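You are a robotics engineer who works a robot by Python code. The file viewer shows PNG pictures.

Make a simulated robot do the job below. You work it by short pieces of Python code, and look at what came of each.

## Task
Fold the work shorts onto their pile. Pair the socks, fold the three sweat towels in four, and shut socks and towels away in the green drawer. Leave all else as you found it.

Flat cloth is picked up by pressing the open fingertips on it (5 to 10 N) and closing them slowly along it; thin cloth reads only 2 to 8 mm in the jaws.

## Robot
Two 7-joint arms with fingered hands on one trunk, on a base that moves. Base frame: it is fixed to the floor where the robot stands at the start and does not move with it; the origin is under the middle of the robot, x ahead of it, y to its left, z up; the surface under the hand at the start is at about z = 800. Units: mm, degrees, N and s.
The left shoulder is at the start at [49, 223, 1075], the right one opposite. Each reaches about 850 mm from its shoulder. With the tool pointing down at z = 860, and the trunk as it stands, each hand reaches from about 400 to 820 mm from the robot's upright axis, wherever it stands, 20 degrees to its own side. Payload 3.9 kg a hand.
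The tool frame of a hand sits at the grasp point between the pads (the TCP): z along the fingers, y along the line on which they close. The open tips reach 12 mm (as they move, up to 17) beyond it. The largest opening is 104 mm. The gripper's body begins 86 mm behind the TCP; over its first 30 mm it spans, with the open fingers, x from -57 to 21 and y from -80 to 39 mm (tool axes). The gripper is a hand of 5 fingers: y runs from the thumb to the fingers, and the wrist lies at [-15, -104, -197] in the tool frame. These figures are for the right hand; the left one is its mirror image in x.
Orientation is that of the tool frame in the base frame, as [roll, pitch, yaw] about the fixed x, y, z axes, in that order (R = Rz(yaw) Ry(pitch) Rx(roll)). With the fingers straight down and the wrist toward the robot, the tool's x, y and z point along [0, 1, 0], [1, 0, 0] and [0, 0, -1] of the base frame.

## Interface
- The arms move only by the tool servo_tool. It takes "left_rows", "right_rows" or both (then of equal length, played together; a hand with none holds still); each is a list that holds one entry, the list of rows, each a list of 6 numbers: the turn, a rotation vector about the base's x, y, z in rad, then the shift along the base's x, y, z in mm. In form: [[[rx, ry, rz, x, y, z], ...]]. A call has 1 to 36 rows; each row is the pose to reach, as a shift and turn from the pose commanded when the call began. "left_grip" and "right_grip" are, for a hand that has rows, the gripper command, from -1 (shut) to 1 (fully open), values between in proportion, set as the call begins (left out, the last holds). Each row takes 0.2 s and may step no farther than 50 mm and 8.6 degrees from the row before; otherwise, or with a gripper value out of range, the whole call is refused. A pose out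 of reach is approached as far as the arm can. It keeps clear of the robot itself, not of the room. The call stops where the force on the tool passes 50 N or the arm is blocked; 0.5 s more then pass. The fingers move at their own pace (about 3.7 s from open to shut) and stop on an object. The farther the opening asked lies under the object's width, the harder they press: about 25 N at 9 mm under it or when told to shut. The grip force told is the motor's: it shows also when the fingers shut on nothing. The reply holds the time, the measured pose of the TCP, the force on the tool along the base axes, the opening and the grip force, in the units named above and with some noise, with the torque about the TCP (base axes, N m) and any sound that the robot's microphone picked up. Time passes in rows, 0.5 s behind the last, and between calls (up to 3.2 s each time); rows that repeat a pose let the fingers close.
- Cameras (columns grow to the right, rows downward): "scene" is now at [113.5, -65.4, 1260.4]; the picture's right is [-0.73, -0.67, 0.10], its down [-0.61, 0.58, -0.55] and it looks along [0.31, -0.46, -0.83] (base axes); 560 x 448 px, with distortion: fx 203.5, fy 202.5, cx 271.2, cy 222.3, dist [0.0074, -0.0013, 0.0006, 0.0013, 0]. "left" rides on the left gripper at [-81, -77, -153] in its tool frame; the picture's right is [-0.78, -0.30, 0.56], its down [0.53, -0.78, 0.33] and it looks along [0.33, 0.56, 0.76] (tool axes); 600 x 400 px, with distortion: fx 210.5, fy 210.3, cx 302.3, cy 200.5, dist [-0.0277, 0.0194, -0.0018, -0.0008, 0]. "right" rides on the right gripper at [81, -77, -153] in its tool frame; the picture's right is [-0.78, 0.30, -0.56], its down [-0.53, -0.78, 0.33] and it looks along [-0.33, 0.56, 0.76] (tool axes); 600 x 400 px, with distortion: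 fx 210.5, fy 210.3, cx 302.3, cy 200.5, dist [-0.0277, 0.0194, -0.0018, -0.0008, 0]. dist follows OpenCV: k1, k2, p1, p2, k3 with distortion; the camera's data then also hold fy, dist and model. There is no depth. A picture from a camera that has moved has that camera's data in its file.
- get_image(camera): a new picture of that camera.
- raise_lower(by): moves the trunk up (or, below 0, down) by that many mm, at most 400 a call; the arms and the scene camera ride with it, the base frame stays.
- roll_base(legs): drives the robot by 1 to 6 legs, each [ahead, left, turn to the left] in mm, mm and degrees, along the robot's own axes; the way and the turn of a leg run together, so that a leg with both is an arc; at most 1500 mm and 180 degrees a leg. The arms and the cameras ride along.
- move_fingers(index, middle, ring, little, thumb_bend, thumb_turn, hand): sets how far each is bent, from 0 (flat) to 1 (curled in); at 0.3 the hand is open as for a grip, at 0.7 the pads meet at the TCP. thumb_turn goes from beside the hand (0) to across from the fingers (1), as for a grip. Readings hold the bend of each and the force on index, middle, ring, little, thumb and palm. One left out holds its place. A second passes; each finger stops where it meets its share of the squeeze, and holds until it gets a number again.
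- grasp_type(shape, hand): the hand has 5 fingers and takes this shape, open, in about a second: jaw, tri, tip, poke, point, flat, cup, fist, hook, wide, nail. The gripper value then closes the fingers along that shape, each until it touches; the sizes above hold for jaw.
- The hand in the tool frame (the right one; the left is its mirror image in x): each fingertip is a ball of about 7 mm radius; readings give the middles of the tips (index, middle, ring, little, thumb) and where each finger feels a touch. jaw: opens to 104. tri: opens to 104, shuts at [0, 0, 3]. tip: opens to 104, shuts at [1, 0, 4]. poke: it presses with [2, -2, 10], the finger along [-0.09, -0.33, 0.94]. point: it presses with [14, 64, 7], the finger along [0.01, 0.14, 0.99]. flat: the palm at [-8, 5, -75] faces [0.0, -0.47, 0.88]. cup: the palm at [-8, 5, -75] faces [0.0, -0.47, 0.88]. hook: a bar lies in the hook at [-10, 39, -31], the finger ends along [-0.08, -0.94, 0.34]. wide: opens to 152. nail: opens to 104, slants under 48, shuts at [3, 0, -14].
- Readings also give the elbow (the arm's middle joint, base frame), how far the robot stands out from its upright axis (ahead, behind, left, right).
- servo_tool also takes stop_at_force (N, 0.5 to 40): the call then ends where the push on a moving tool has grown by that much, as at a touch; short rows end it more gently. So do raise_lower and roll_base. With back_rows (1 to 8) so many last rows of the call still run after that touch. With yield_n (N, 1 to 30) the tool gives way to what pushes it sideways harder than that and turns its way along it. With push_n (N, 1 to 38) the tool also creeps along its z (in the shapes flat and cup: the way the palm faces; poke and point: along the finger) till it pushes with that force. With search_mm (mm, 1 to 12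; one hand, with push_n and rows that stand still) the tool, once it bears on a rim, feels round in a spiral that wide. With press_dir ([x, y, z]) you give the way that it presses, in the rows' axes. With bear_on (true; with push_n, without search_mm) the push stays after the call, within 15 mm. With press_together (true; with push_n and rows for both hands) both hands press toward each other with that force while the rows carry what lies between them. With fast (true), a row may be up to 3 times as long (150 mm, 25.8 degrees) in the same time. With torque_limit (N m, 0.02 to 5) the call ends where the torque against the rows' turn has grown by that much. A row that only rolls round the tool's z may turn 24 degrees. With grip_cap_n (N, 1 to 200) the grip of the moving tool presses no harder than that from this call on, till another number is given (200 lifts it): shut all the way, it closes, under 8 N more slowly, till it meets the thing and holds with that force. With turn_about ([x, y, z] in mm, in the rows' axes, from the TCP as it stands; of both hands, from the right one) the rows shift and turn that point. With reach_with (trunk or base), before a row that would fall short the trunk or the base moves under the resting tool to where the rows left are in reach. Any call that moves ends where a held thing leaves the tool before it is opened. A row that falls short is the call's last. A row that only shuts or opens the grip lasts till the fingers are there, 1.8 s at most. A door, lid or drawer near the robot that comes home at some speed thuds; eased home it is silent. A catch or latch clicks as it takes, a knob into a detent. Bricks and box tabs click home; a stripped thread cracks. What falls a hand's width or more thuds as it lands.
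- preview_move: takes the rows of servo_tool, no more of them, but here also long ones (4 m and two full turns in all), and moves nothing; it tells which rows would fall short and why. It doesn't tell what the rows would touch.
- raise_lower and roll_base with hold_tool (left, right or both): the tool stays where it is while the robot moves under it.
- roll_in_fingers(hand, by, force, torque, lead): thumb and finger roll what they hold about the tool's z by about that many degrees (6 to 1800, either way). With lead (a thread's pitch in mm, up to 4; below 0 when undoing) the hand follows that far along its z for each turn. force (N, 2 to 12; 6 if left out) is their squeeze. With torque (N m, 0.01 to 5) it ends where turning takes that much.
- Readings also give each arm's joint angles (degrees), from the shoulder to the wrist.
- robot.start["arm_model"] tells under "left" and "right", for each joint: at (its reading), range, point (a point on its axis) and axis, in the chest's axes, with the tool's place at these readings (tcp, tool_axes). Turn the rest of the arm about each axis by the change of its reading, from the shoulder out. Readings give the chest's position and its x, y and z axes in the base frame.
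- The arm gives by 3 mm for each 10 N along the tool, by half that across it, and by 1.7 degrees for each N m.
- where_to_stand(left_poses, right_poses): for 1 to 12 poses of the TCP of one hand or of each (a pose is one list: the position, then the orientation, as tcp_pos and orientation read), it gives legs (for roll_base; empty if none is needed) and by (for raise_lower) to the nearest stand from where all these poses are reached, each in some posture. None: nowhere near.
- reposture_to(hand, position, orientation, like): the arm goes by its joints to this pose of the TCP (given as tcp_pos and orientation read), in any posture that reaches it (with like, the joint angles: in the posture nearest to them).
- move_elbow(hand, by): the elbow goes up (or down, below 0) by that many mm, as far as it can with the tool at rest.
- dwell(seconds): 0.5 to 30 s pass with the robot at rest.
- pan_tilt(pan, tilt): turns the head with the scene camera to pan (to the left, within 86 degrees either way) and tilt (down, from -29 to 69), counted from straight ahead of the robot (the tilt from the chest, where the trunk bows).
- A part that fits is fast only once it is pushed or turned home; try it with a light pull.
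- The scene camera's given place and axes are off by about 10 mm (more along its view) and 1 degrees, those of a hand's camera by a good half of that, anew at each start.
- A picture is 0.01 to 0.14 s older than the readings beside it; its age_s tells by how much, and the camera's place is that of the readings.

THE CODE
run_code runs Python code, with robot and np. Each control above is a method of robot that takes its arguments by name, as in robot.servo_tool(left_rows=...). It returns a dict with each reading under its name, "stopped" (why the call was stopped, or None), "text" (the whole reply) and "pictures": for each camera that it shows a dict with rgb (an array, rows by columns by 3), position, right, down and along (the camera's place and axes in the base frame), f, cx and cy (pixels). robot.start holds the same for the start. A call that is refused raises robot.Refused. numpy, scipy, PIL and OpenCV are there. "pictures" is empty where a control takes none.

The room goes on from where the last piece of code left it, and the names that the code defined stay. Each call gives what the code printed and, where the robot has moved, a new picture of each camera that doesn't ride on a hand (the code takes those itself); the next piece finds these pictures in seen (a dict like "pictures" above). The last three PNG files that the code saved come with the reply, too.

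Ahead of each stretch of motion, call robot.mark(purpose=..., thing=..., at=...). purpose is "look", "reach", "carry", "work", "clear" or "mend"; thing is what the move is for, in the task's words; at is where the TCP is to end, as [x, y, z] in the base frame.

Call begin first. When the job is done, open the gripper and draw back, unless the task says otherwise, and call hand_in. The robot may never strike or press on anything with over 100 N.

Request:
begin()

```text
The code runs in /workdir/runs/start0.
t: 0.0
left_tcp_pos: [433.1, -55.0, 1129.8]
left_orientation: [-179.9, -0.1, 90.0]
left_contact_force: [0.0, 0.0, 0.0]
left_moment: [0.0, 0.0, 0.0]
left_finger_gap: 103.7
left_grasp_force: 0.1
left_shape: jaw
left_bend: [0.3, 0.3, 0.3, 0.3, 0.3, 0.97]
left_finger forces: [0.0, 0.1, 0.0, 0.0, 0.1, 0.0]
left_fingertips: [[-6.0, 57.6, 2.5], [11.1, 58.8, 4.2], [28.0, 60.7, -0.2], [42.7, 57.3, -19.2], [0.4, -58.9, 2.2]]
left_joint angles: [134.1, 9.8, -83.0, 94.2, 89.9, -96.9, 84.4]
left_elbow: [311.0, 259.0, 1270.0]
right_tcp_pos: [382.3, -468.4, 907.5]
right_orientation: [-179.9, -0.1, 90.0]
right_contact_force: [0.0, 0.0, 0.0]
right_moment: [0.0, 0.0, 0.0]
right_finger_gap: 103.7
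right_grasp_force: 0.1
right_shape: jaw
right_bend: [0.3, 0.3, 0.3, 0.3, 0.3, 0.97]
right_finger forces: [0.0, 0.1, 0.0, 0.0, 0.1, 0.1]
right_fingertips: [[6.1, 57.9, 2.8], [-10.3, 59.2, 4.0], [-28.1, 58.8, 0.3], [-43.4, 57.6, -19.3], [-0.2, -59.1, 2.6]]
right_joint angles: [8.7, 139.5, -37.9, 120.9, -23.1, 7.6, 149.9]
right_elbow: [61.0, -445.0, 1316.0]
trunk travel left (down, up): [-196.0, 195.0]
robot x, y, heading: [1.0, -0.5, -0.2]
stands out: [510.0, 420.0, 310.0, 530.0]
chest position: [10.3, -2.1, 1079.4]
chest axes: [[0.9906, 0.0003, -0.1369], [0.0, 1.0, 0.002], [0.1369, -0.0019, 0.9906]]
head pan, tilt: [-47.6, 51.3]
at 0 s; pictures: scene
```

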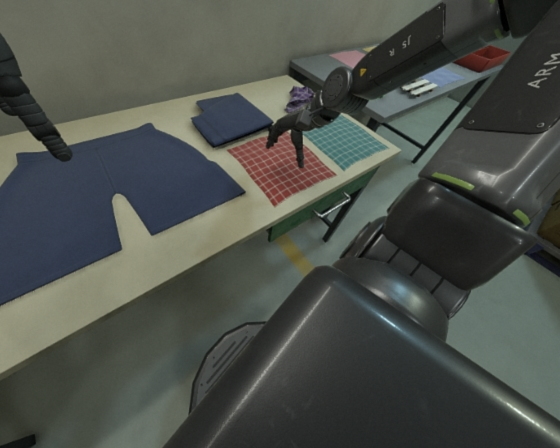

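```python
import numpy as np, cv2, os
from PIL import Image
print(robot.start.keys())
print(robot.start['arm_model'])
for c in ['scene','left','right']:
    r=robot.get_image(camera=c)
    p=r['pictures'][c]
    print(c,{k:v for k,v in p.items() if k!='rgb'})
    im=Image.fromarray(p['rgb']); im=im.resize((im.width*2,im.height*2),Image.LANCZOS); im.save(f'{c}.png')
print([m for m in dir(robot) if not m.startswith('_')])
```

```text
dict_keys(['stopped', 'text', 't', 'left_tcp_pos', 'left_orientation', 'left_contact_force', 'left_moment', 'left_finger_gap', 'left_grasp_force', 'left_shape', 'left_bend', 'left_finger forces', 'left_fingertips', 'left_joint angles', 'left_elbow', 'right_tcp_pos', 'right_orientation', 'right_contact_force', 'right_moment', 'right_finger_gap', 'right_grasp_force', 'right_shape', 'right_bend', 'right_finger forces', 'right_fingertips', 'right_joint angles', 'right_elbow', 'trunk travel left (down, up)', 'robot x, y, heading', 'stands out', 'chest position', 'chest axes', 'head pan, tilt', 'pictures', 'arm_model'])
{'left': {'at': [134.09, 9.77, -82.97, 94.23, 89.85, -96.93, 84.43], 'range': [[-66.0, 170.0], [-23.0, 147.0], [-147.0, 147.0], [2.0, 144.0], [-164.0, 164.0], [-115.0, 115.0], [-172.0, 172.0]], 'point': [[39.2, 155.6, 0.2], [39.2, 225.2, 0.1], [108.7, 241.9, 67.5], [271.6, 261.6, 228.9], [284.2, 167.9, 258.0], [280.7, -35.2, 290.0], [319.5, -35.2, 251.0]], 'axis': [[-0.0003, -1.0, 0.0019], [-0.6963, 0.0016, 0.7177], [-0.7074, -0.1708, -0.6859], [0.7059, -0.1221, -0.6977], [0.0169, 0.9877, -0.1558], [-0.7063, -0.0985, -0.7011], [-0.7046, 0.0017, 0.7096]], 'slides': [False, False, False, False, False, False, False], 'tcp': [410.9, -50.6, 108.8], 'tool_axes': [[0.0002, 1.0, -0.0023], [0.9908, 0.0001, 0.1357], [0.1357, -0.0023, -0.9907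]]}, 'right': {'at': [8.69, 139.53, -37.91, 120.91, -23.1, 7.62, 149.88], 'range': [[-66.0, 170.0], [-23.0, 147.0], [-147.0, 147.0], [2.0, 144.0], [-164.0, 164.0], [-115.0, 115.0], [-172.0, 172.0]], 'point': [[39.1, -151.4, 0.8], [39.1, -220.9, 1.0], [27.7, -284.6, 75.0], [18.0, -442.5, 242.2], [100.2, -465.1, 192.2], [260.6, -479.2, 64.4], [299.4, -479.4, 25.4]], 'axis': [[-0.0003, -1.0, 0.0019], [-0.9884, 0.0, -0.1517], [-0.1156, -0.6476, 0.7532], [0.5298, 0.6012, 0.5982], [0.7803, -0.069, -0.6217], [0.3569, 0.8654, 0.3519], [0.7052, -0.0025, -0.709]], 'slides': [False, False, False, False, False, False, False], 'tcp': [391.0, -464.8, -116.8], 'tool_axes': [[0.0012, 1.0, -0.0024], [0.9906, -0.0009, 0.1365], [0.1365, -0.0025, -0.9906]]}}
scene {'position': array([ 113.5,  -65.4, 1260.4]), 'right': array([-0.7315, -0.6745,  0.0998]), 'down': array([-0.6068,  0.5773, -0.5463]), 'along': array([ 0.3109, -0.4602, -0.8316]), 'f': 203.5, 'cx': 271.2, 'cy': 222.3, 'fy': 202.5, 'dist': array([ 0.0074, -0.0013,  0.0006,  0.0013,  0.    ]), 'model': 'radial', 'age_s': 0.05}
left {'position': array([ 358. , -136.9, 1282.8]), 'right': array([-0.2975, -0.7746, -0.5581]), 'down': array([-0.7771,  0.5361, -0.3298]), 'along': array([ 0.5546,  0.3355, -0.7614]), 'f': 210.5, 'cx': 302.3, 'cy': 200.5, 'fy': 210.3, 'dist': array([-0.0277,  0.0194, -0.0018, -0.0008,  0.    ]), 'model': 'radial', 'age_s': 0.048}
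right {'position': array([ 305.2, -387.6, 1060.8]), 'right': array([ 0.2956, -0.7778,  0.5548]), 'down': array([-0.778 , -0.5329, -0.3326]), 'along': array([ 0.5543, -0.3333, -0.7626]), 'f': 210.5, 'cx': 302.3, 'cy': 200.5, 'fy': 210.3, 'dist': array([-0.0277,  0.0194, -0.0018, -0.0008,  0.    ]), 'model': 'radial', 'age_s': 0.046}
['Refused', 'start']
at 0 s; pictures: scene.png, left.png, right.png
```

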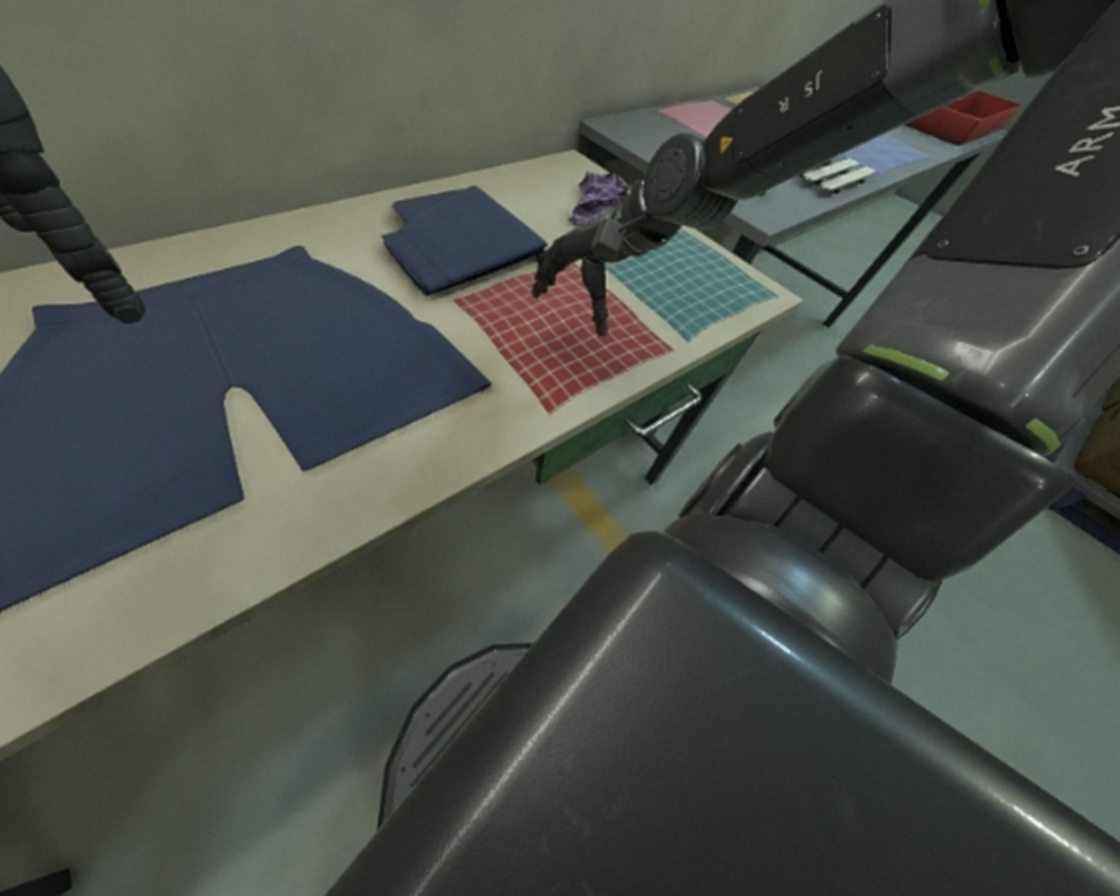

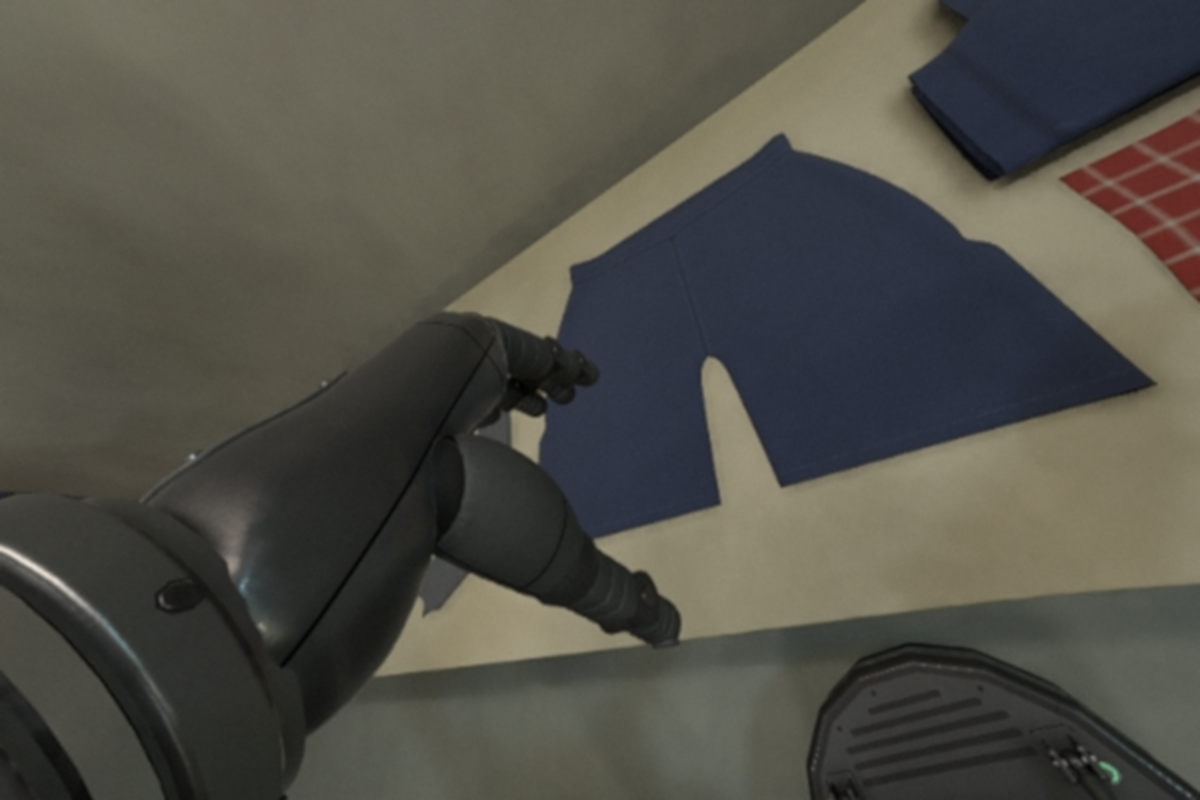

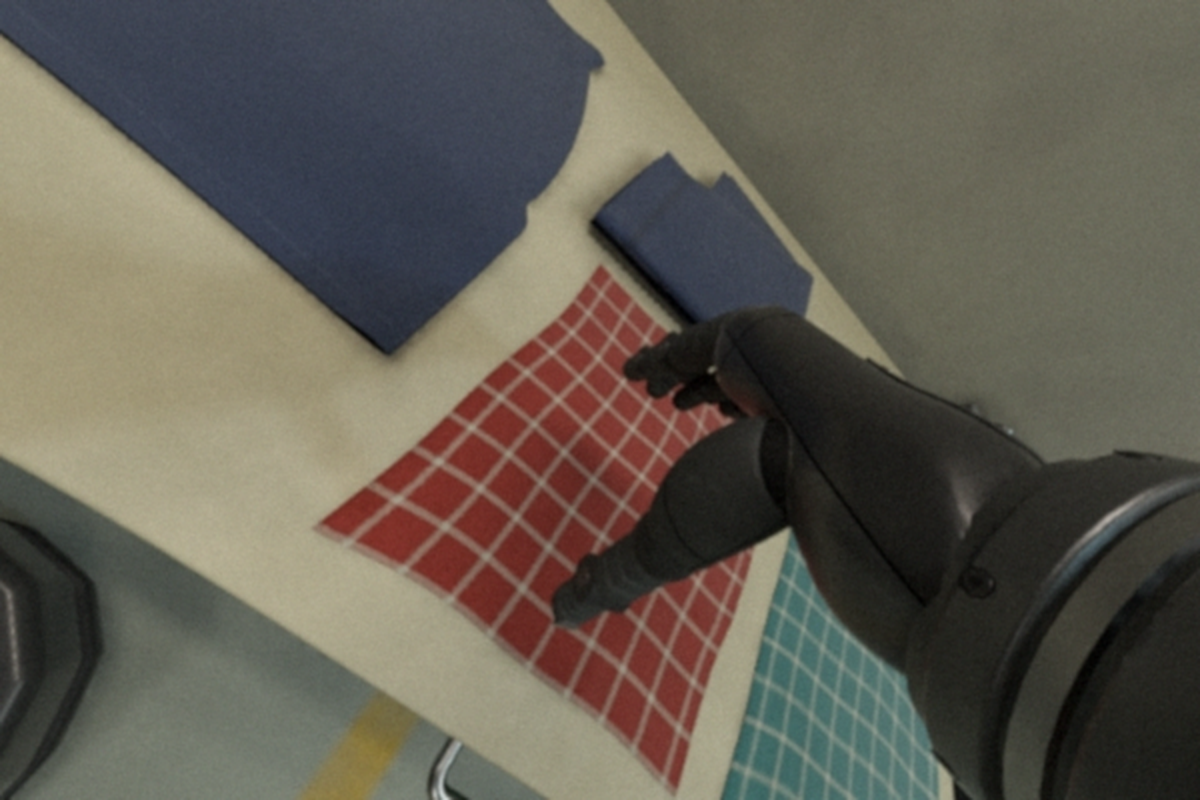

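```python
from scipy.spatial.transform import Rotation as Rot
def proj(p,P):
    P=np.asarray(P,float); d=P-p['position']
    x=d@p['right']; y=d@p['down']; z=d@p['along']
    zz=np.where(z>1e-6,z,np.nan)
    a=x/zz;b=y/zz; r2=a*a+b*b
    k1,k2,p1,p2,k3=p['dist']
    rad=1+k1*r2+k2*r2**2+k3*r2**3
    ad=a*rad+2*p1*a*b+p2*(r2+2*a*a); bd=b*rad+p1*(r2+2*b*b)+2*p2*a*b
    u=p['f']*ad+p['cx']; v=p['fy']*bd+p['cy']
    u=np.where(r2>4.5,np.nan,u)
    return np.stack([u,v],-1)
def ray(p,u,v):
    K=np.array([[p['f'],0,p['cx']],[0,p['fy'],p['cy']],[0,0,1]])
    ab=cv2.undistortPointsIter(np.array([[[u,v]]],float),K,np.array(p['dist']),None,None,(3,50,1e-9))[0,0]
    d=ab[0]*p['right']+ab[1]*p['down']+p['along']
    return d/np.linalg.norm(d)
def bp(p,u,v,z=800):
    d=ray(p,u,v); t=(z-p['position'][2])/d[2]
    return p['position']+t*d
def tri(obs):
    A=np.zeros((3,3));b=np.zeros(3)
    for p,u,v in obs:
        d=ray(p,u,v);M=np.eye(3)-np.outer(d,d);A+=M;b+=M@p['position']
    X=np.linalg.solve(A,b)
    return X,[np.linalg.norm(np.cross(X-p['position'],ray(p,u,v))) for p,u,v in obs]
def ortho(p,xr,yr,z=800,s=1.0,grid=100,name=None,pts=None,gain=1.0):
    # up = +x, left = +y
    H=int((xr[1]-xr[0])*s);W=int((yr[1]-yr[0])*s)
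    X=xr[1]-(np.arange(H)+.5)/s;Y=yr[1]-(np.arange(W)+.5)/s
    XX,YY=np.meshgrid(X,Y,indexing='ij')
    uv=proj(p,np.stack([XX,YY,np.full_like(XX,z)],-1))
    uv=np.nan_to_num(uv,nan=-100).astype(np.float32)
    im=cv2.remap(p['rgb'],uv[...,0],uv[...,1],cv2.INTER_CUBIC)
    im=np.clip(im*float(gain),0,255).astype(np.uint8)
    if grid:
        ov=im.copy()
        for x in range(int(np.ceil(xr[0]/grid))*grid,int(xr[1])+1,grid):
            r=int((xr[1]-x)*s);cv2.line(ov,(0,r),(W,r),(255,255,0),1)
        for y in range(int(np.ceil(yr[0]/grid))*grid,int(yr[1])+1,grid):
            c=int((yr[1]-y)*s);cv2.line(ov,(c,0),(c,H),(255,255,0),1)
        im=cv2.addWeighted(ov,0.3,im,0.7,0)
        for x in range(int(np.ceil(xr[0]/grid))*grid,int(xr[1])+1,grid):
            r=int((xr[1]-x)*s);cv2.putText(im,str(x),(2,r-2),0,0.4,(255,255,255),1)
        for y in range(int(np.ceil(yr[0]/grid))*grid,int(yr[1])+1,grid):
            c=int((yr[1]-y)*s);cv2.putText(im,str(y),(c+2,12),0,0.4,(255,255,255),1)
    if pts is not None:
        for q in pts: cv2.circle(im,(int((yr[1]-q[1])*s),int((xr[1]-q[0])*s)),4,(255,0,255),1)
    if name: Image.fromarray(im).save(name)
    return im
def pic(c): return robot.get_image(camera=c)['pictures'][c]
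def save(p,name,k=2,crop=None,gain=1.0):
    a=p['rgb']
    if crop: a=a[crop[1]:crop[3],crop[0]:crop[2]]
    a=np.clip(a*float(gain),0,255).astype(np.uint8)
    im=Image.fromarray(a); im.resize((int(im.width*k),int(im.height*k)),Image.LANCZOS).save(name)
S0=pic('scene');L0=pic('left');R0=pic('right')
robot.mark(purpose='look',thing='socks',at=[433,-55,1130])
r=robot.pan_tilt(pan=25,tilt=45)
S1=pic('scene')
save(S1,'s1.png')
ortho(S0,(150,1050),(-1200,400),name='o0.png',s=0.9)
ortho(S1,(150,1050),(-500,1100),name='o1.png',s=0.9)
```

```text
at 2 s; pictures: scene, s1.png, o0.png, o1.png
```

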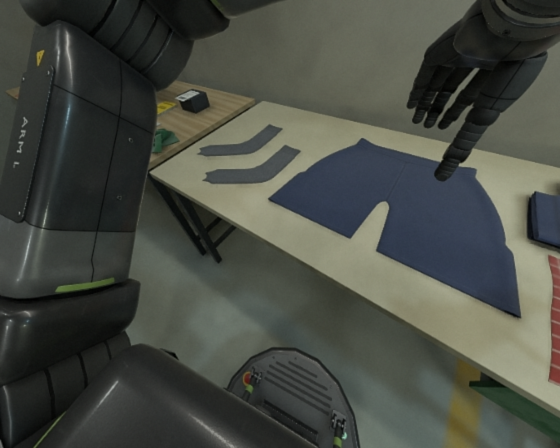

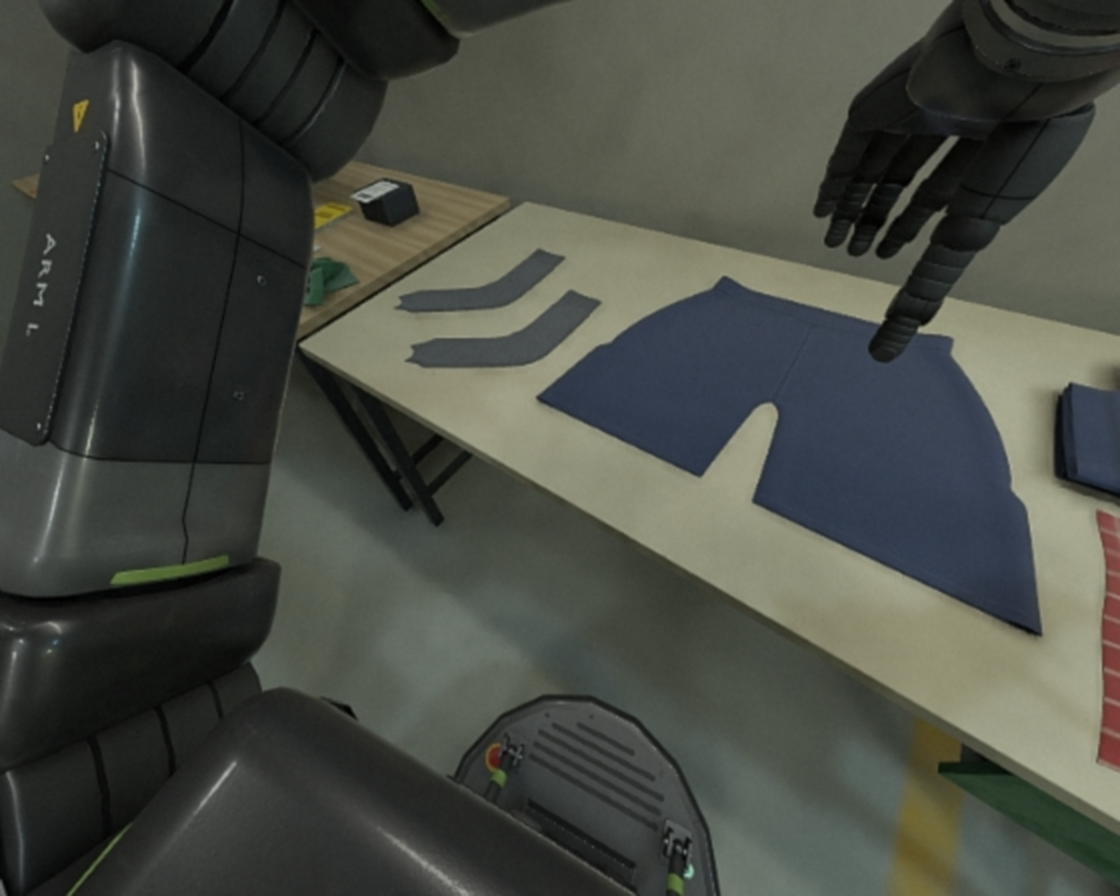

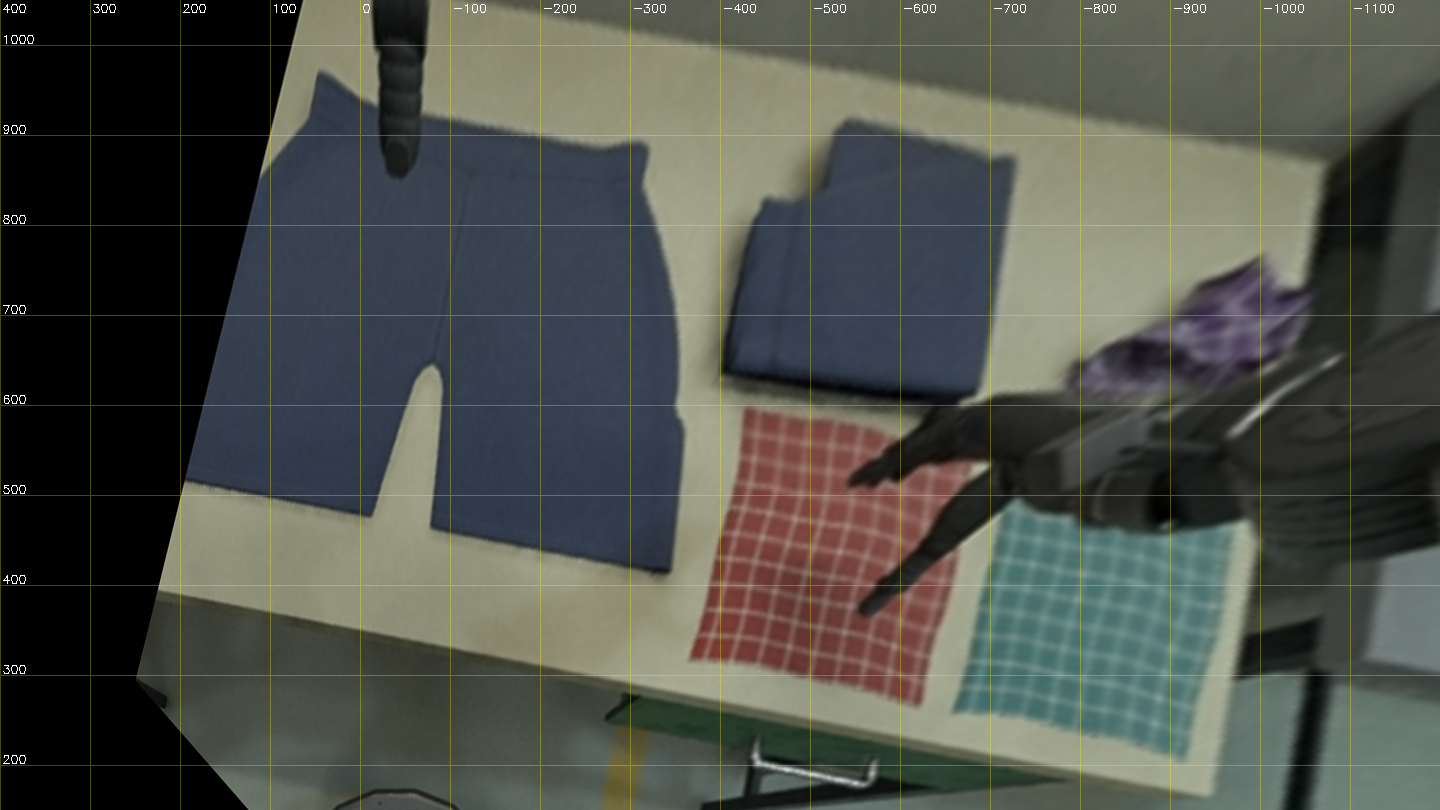

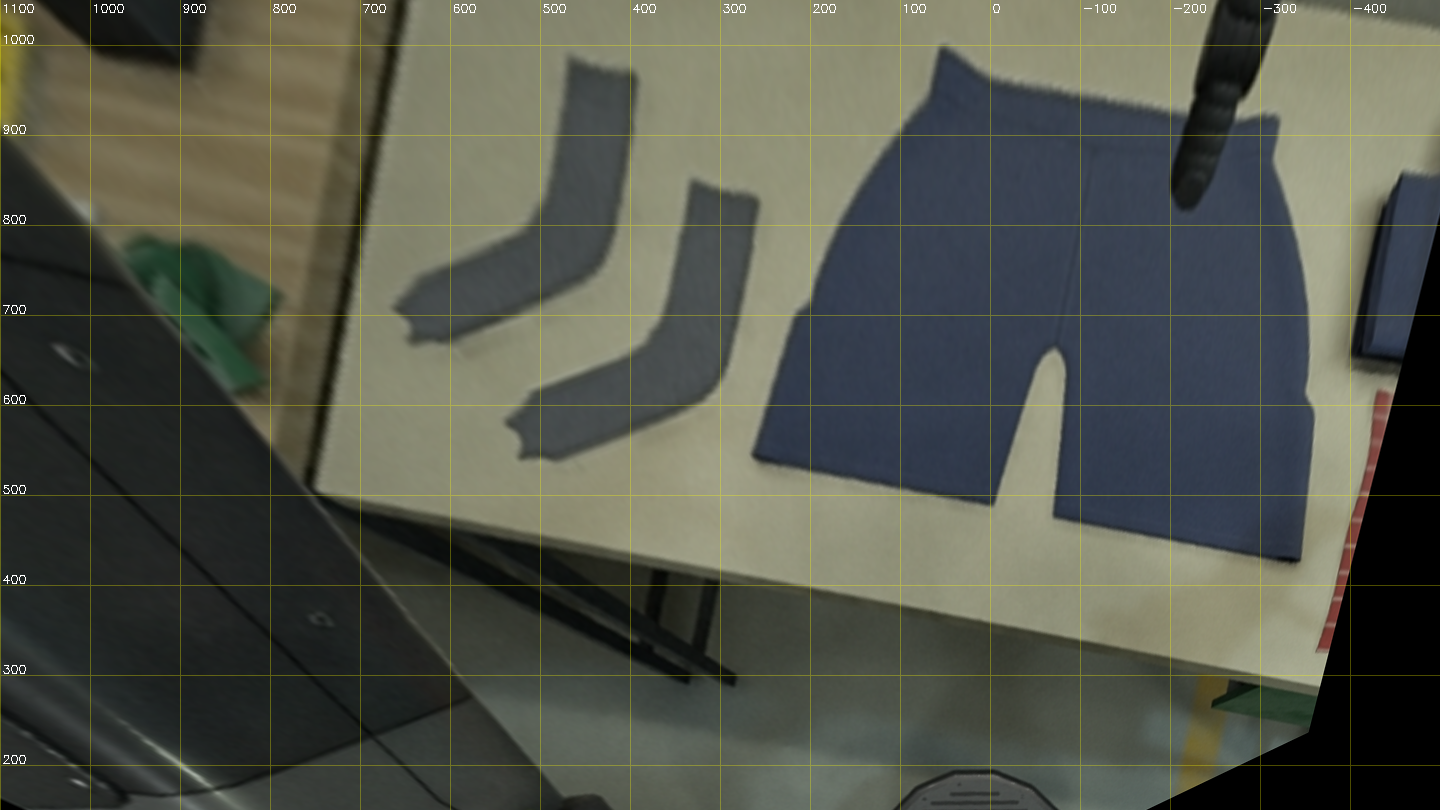

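```python
ortho(L0,(150,1050),(-800,800),name='o0.png',s=0.9,gain=1.4)
ortho(R0,(150,1050),(-1200,400),name='o1.png',s=0.9,gain=1.4)
save(S0,'s0c.png',k=6,crop=(170,60,410,250),gain=1.3)
print(S1['position'],S1['along'])
```

```text
[ 140.5   36.2 1266.6] [ 0.5374  0.2986 -0.7887]
at 2 s; pictures: o0.png, o1.png, s0c.png
```

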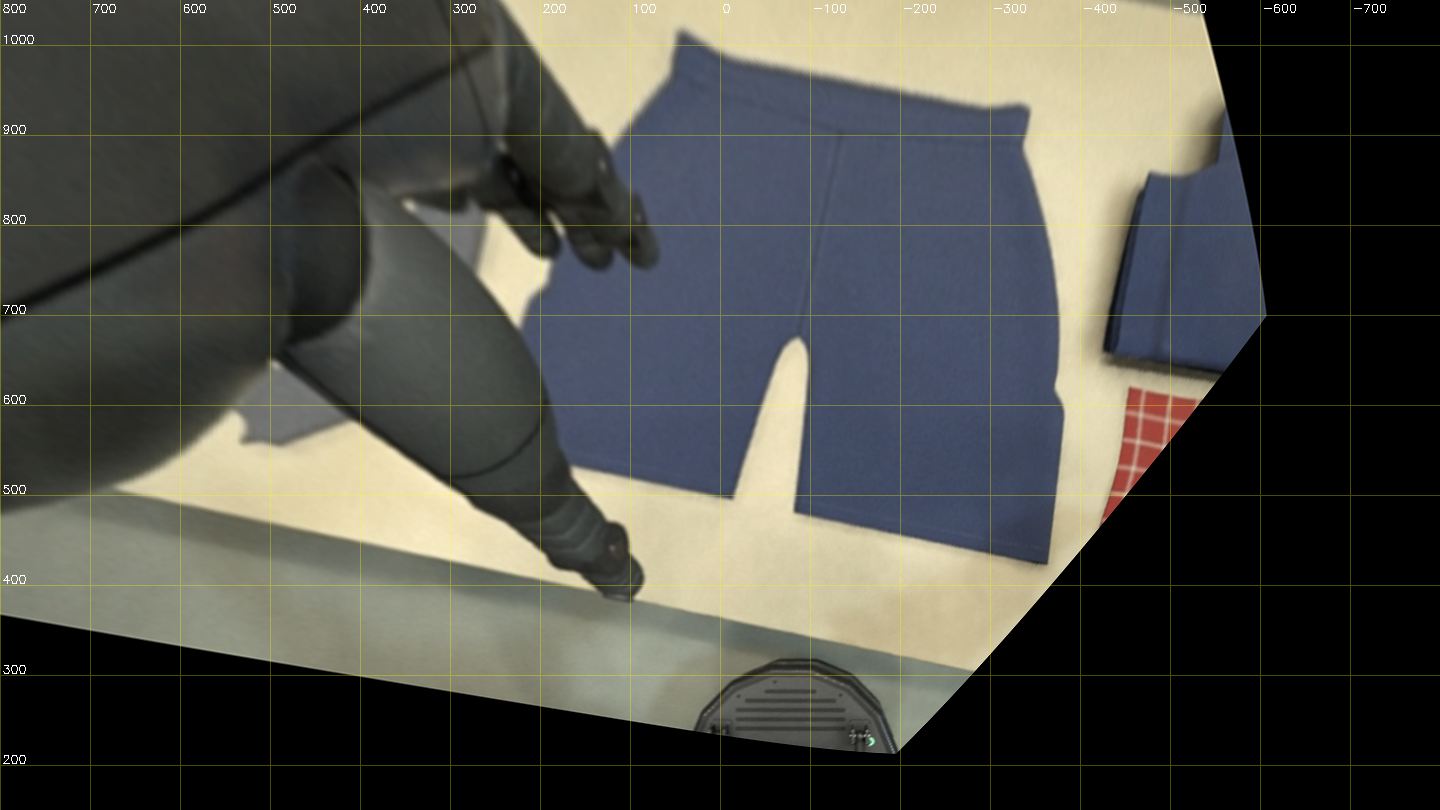

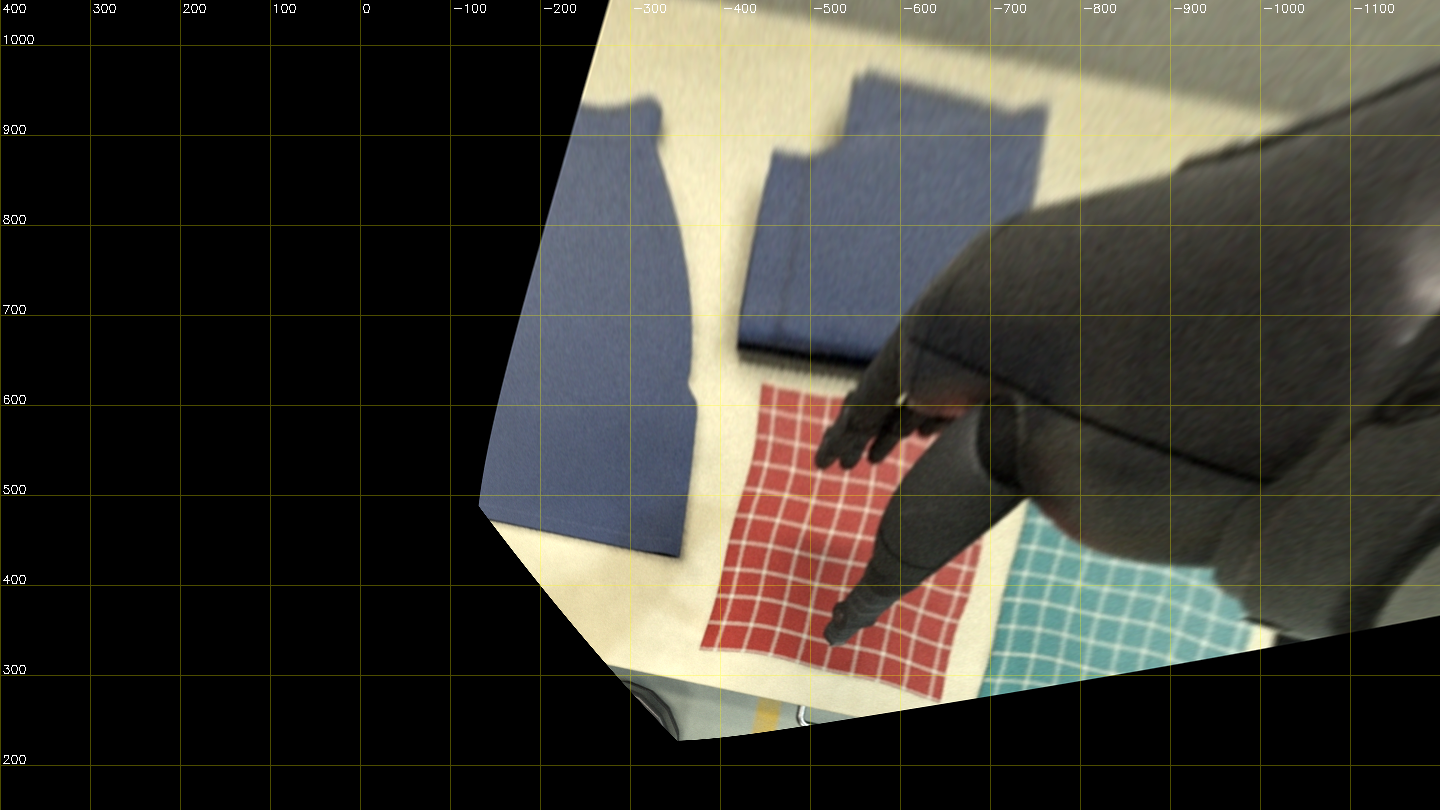

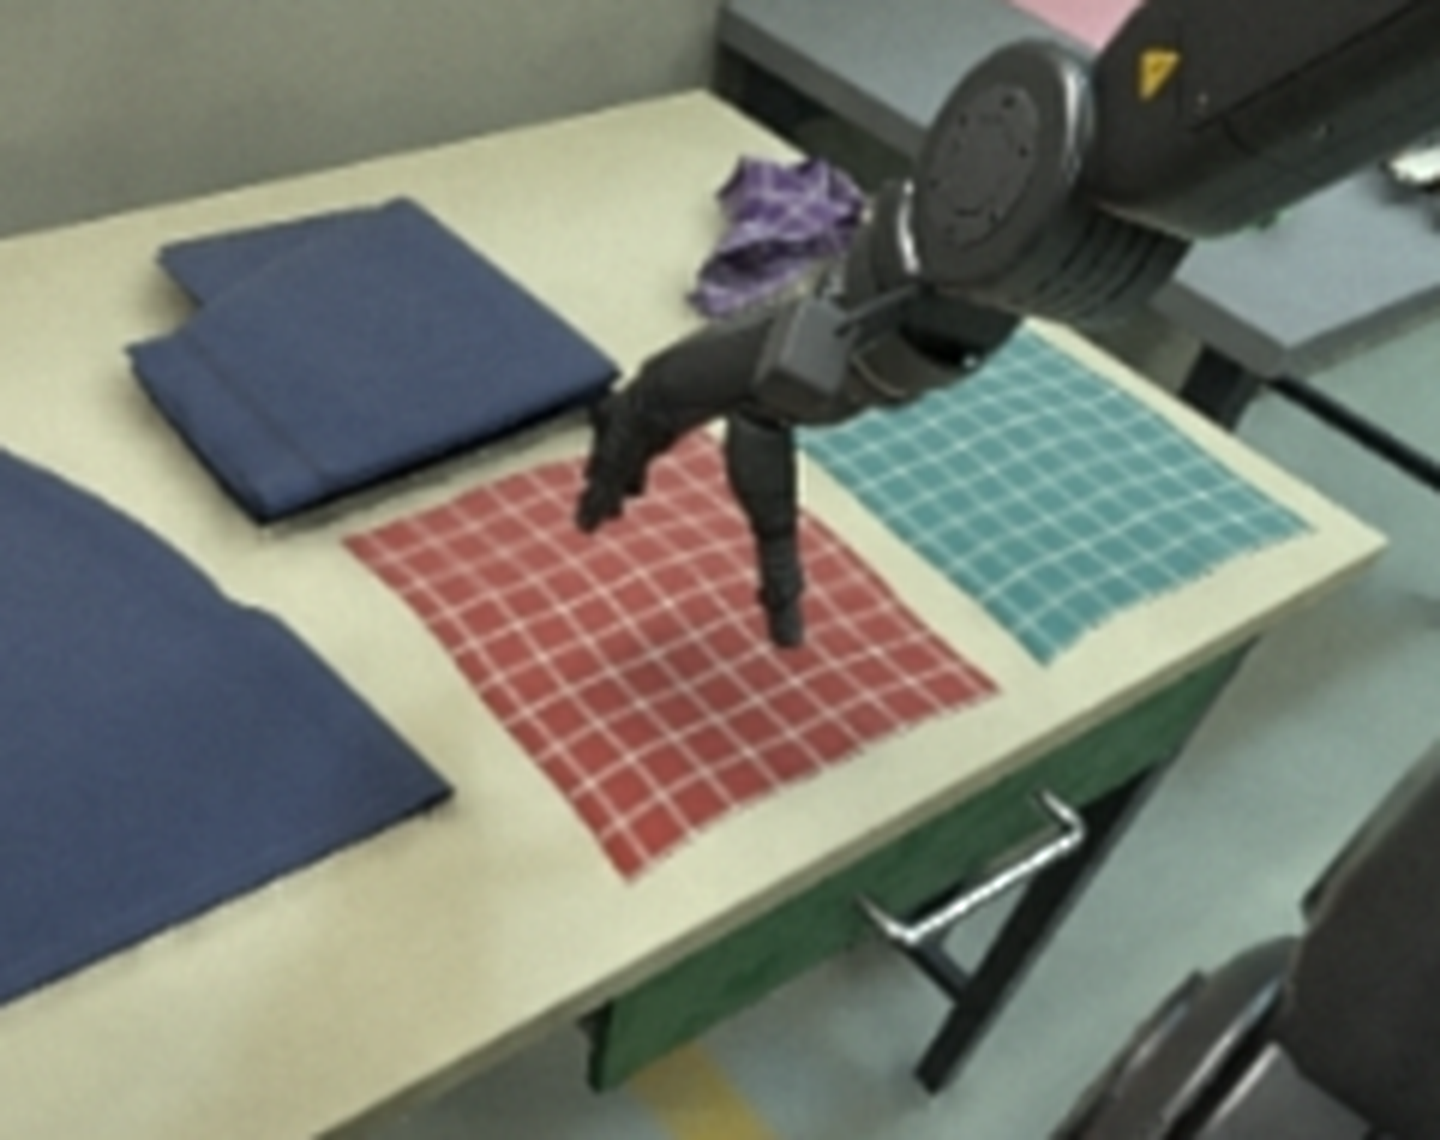

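```python
from scipy.optimize import least_squares
def o2px(p,c,r,xr1,yr1,s,z=800): return proj(p,np.array([xr1-r/s,yr1-c/s,z]))
obs=[]
def add(p,cam,yr1,d):
    for k,(c,r) in d.items(): obs.append((p,cam,k,o2px(p,c,r,1050,yr1,0.9)))
add(S0,'scene',400,dict(wl=(320,70),wr=(648,145),cr=(432,364),li=(372,517),ri=(431,527),ro=(670,573),rfl=(745,408),rnl=(690,660),rnr=(921,708)))
add(S1,'scene',1100,dict(wl=(942,45),wr=(1279,117),cr=(1055,346),li=(993,505),ri=(1054,517),ro=(1300,561),lo=(752,457),rfl=(1377,390),rnl=(1316,651),toe=(519,458)))
add(L0,'left',800,dict(wl=(680,29),wr=(1029,106),cr=(797,337),li=(733,499),ri=(794,512),ro=(1047,564),rfl=(1129,387),toe=(240,442)))
add(R0,'right',400,dict(wr=(660,98),ro=(679,557),rfl=(762,384),rnl=(700,649),rnr=(941,702)))
def Rm(o): return Rot.from_euler('xyz',o,degrees=True).as_matrix()
def tips(r,h): return np.array(r[h+'_tcp_pos'])+np.array(r[h+'_fingertips'])@Rm(r[h+'_orientation']).T
st=robot.start
def marks(p,P,name,k=3,crop=None,gain=1.5):
    a=np.clip(p['rgb']*float(gain),0,255).astype(np.uint8)
    a=cv2.resize(a,None,fx=k,fy=k,interpolation=cv2.INTER_CUBIC)
    for u,v in proj(p,P):
        if np.isfinite(u): cv2.circle(a,(int((u+.5)*k),int((v+.5)*k)),3,(255,0,255),-1)
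    if crop: a=a[crop[1]*k:crop[3]*k,crop[0]*k:crop[2]*k]
    Image.fromarray(np.ascontiguousarray(a)).save(name)
def corr(p,e):
    q=dict(p); B=np.stack([p['right'],p['down'],p['along']],1)
    q['position']=p['position']+B@e[:3]
    B2=B@Rot.from_rotvec(np.radians(e[3:6])).as_matrix()
    q['right'],q['down'],q['along']=B2.T
    return q
fixed=[(S0,'scene',tips(st,'right')[4],np.array([170+788/6-.5,60+634/6-.5])),
       (S0,'scene',tips(st,'right')[0],np.array([170+590/6-.5,60+518/6-.5])),
       (S0,'scene',tips(st,'left')[4],np.array([127/2-.5,307/2-.5])),
       (S1,'scene',tips(st,'left')[4],np.array([886/2-.5,345/2-.5])),
       (S1,'scene',tips(st,'left')[0],np.array([886/2-.5,249/2-.5])),
       (S1,'scene',tips(st,'left')[1],np.array([858/2-.5,246/2-.5])),
       (S1,'scene',tips(st,'left')[2],np.array([834/2-.5,239/2-.5])),
       (S1,'scene',tips(st,'left')[3],np.array([821/2-.5,209/2-.5])),
       (L0,'left',tips(st,'left')[4],np.array([664/2-.5,630/2-.5])),
       (L0,'left',tips(st,'left')[0],np.array([587/2-.5,373/2-.5])),
       (R0,'right',tips(st,'right')[4],np.array([568/2-.5,612/2-.5])),
       (R0,'right',tips(st,'right')[0],np.array([636/2-.5,369/2-.5]))]
for p,c,P,uv in fixed: print(c,proj(p,P).round(1),uv.round(1))
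names=sorted({o[2] for o in obs}); cams=['scene','left','right']
def res(x):
    E={c:x[6*i:6*i+6] for i,c in enumerate(cams)}; z=x[18]; P=x[19:].reshape(-1,2)
    out=[]
    for p,c,k,uv in obs:
        out+=list((proj(corr(p,E[c]),np.r_[P[names.index(k)],z+(3 if k in('wl','wr','cr','li','ri','ro','lo') else 1)])-uv)/0.6)
    for p,c,Q,uv in fixed: out+=list((proj(corr(p,E[c]),Q)-uv)/1.5)
    out+=list(E['scene']/[7,7,12,.8,.8,.8])+list(E['left']/[4,4,7,.5,.5,.5])+list(E['right']/[4,4,7,.5,.5,.5])+[(z-800)/8]
    return np.array(out)
x0=np.r_[np.zeros(18),800,np.concatenate([[bp(o[0],*o[3])[:2] for o in obs if o[2]==k][0] for k in names])]
sol=least_squares(res,x0); x=sol.x
print(np.round(x[:18].reshape(3,6),2),x[18],np.sqrt(np.mean(sol.fun**2)))
print(dict(zip(names,np.round(x[19:].reshape(-1,2)).tolist())))
E={c:x[6*i:6*i+6] for i,c in enumerate(cams)}
print(np.round(sol.fun,1))
```

```text
scene [302.2 160.8] [300.8 165.2]
scene [268.9 140.9] [267.8 145.8]
scene [ 40.  135.8] [ 63. 153.]
scene [456.8 164.2] [442.5 172. ]
scene [456.3 114.3] [442.5 124. ]
scene [440.3 113.5] [428.5 122.5]
scene [427.8 107.9] [416.5 119. ]
scene [422.9  92.1] [410. 104.]
left [326.5 311.8] [331.5 314.5]
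left [291.2 189.8] [293. 186.]
right [278.  308.8] [283.5 305.5]
right [313.2 187.7] [317.5 184. ]
[[  1.96  -5.88 -18.13   0.25  -0.32   0.62]
 [ -1.2    1.44   4.13  -0.05  -0.45   0.08]
 [ -4.38   3.13   0.54   0.06   0.21   0.1 ]] 797.2059093187453 0.5802949648816842
{'cr': [677.0, -79.0], 'li': [497.0, -7.0], 'lo': [556.0, 272.0], 'rfl': [622.0, -446.0], 'ri': [483.0, -76.0], 'rnl': [326.0, -376.0], 'rnr': [267.0, -643.0], 'ro': [426.0, -355.0], 'toe': [562.0, 547.0], 'wl': [1025.0, 52.0], 'wr': [933.0, -334.0]}
[ 0.5  0.9  0.3  0.1 -0.3 -0.4 -0.5 -0.5  0.1  0.2  0.7 -0.2  0.5 -0.1
  0.   0.1  0.3  0.4 -1.   0.  -0.3  0.1 -0.   0.3  0.7 -0.2 -0.1 -0.9
 -1.5  0.1  0.   0.  -0.   0.5  1.  -0.6  0.5 -0.3 -0.3 -1.4 -0.4 -0.1
  0.2  0.2 -0.1  0.9  0.5  0.2 -0.2 -0.3  0.4  0.2 -0.2  0.4  0.1  0.3
  0.5  0.9  0.4 -1.3 -0.5 -0.1  0.  -0.1  0.1  0.2  0.5  0.4 -1.7  0.
 -0.9  0.7  0.7  0.1  0.2  0.5  0.3 -0.6  1.2 -0.  -0.6 -1.2  0.6  1.3
 -0.2 -0.1 -0.6  0.6  0.3 -0.8 -1.5  0.3 -0.4  0.8 -0.3  0.4  0.6 -0.1
 -0.9  0.2 -1.1  0.8  0.1  0.1  0.4  0.2 -0.3]
at 2 s; pictures: none, as the robot has not moved
```

```python
TH=np.radians(-10.9)
U=np.array([np.cos(TH),np.sin(TH),0]);V=np.array([-np.sin(TH),np.cos(TH),0]);Z=np.array([0,0,1.])
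TB=np.stack([U,V,Z],1)   # table->base
def T2B(p): return TB@np.asarray(p,float)
def B2T(p): return TB.T@np.asarray(p,float)
def tcam(p,c):
    q=corr(p,E[c])
    for k in('position','right','down','along'): q[k]=TB.T@q[k]
    q['raw']=p;q['cam']=c
    return q
def shot(c): return tcam(pic(c),c)
ZT=798
s0,s1,l0,r0=tcam(S0,'scene'),tcam(S1,'scene'),tcam(L0,'left'),tcam(R0,'right')
_=ortho(s0,(250,1100),(-1000,200),z=ZT,s=1.2,name='o0.png',gain=1.3,grid=50)
_=ortho(s1,(250,1100),(-300,900),z=ZT,s=1.2,name='o1.png',gain=1.3,grid=50)
_=ortho(r0,(250,1100),(-1000,200),z=ZT+25,s=1.2,name='o2.png',gain=1.3,grid=50)
```

```text
at 2 s; pictures: o0.png, o1.png, o2.png
```

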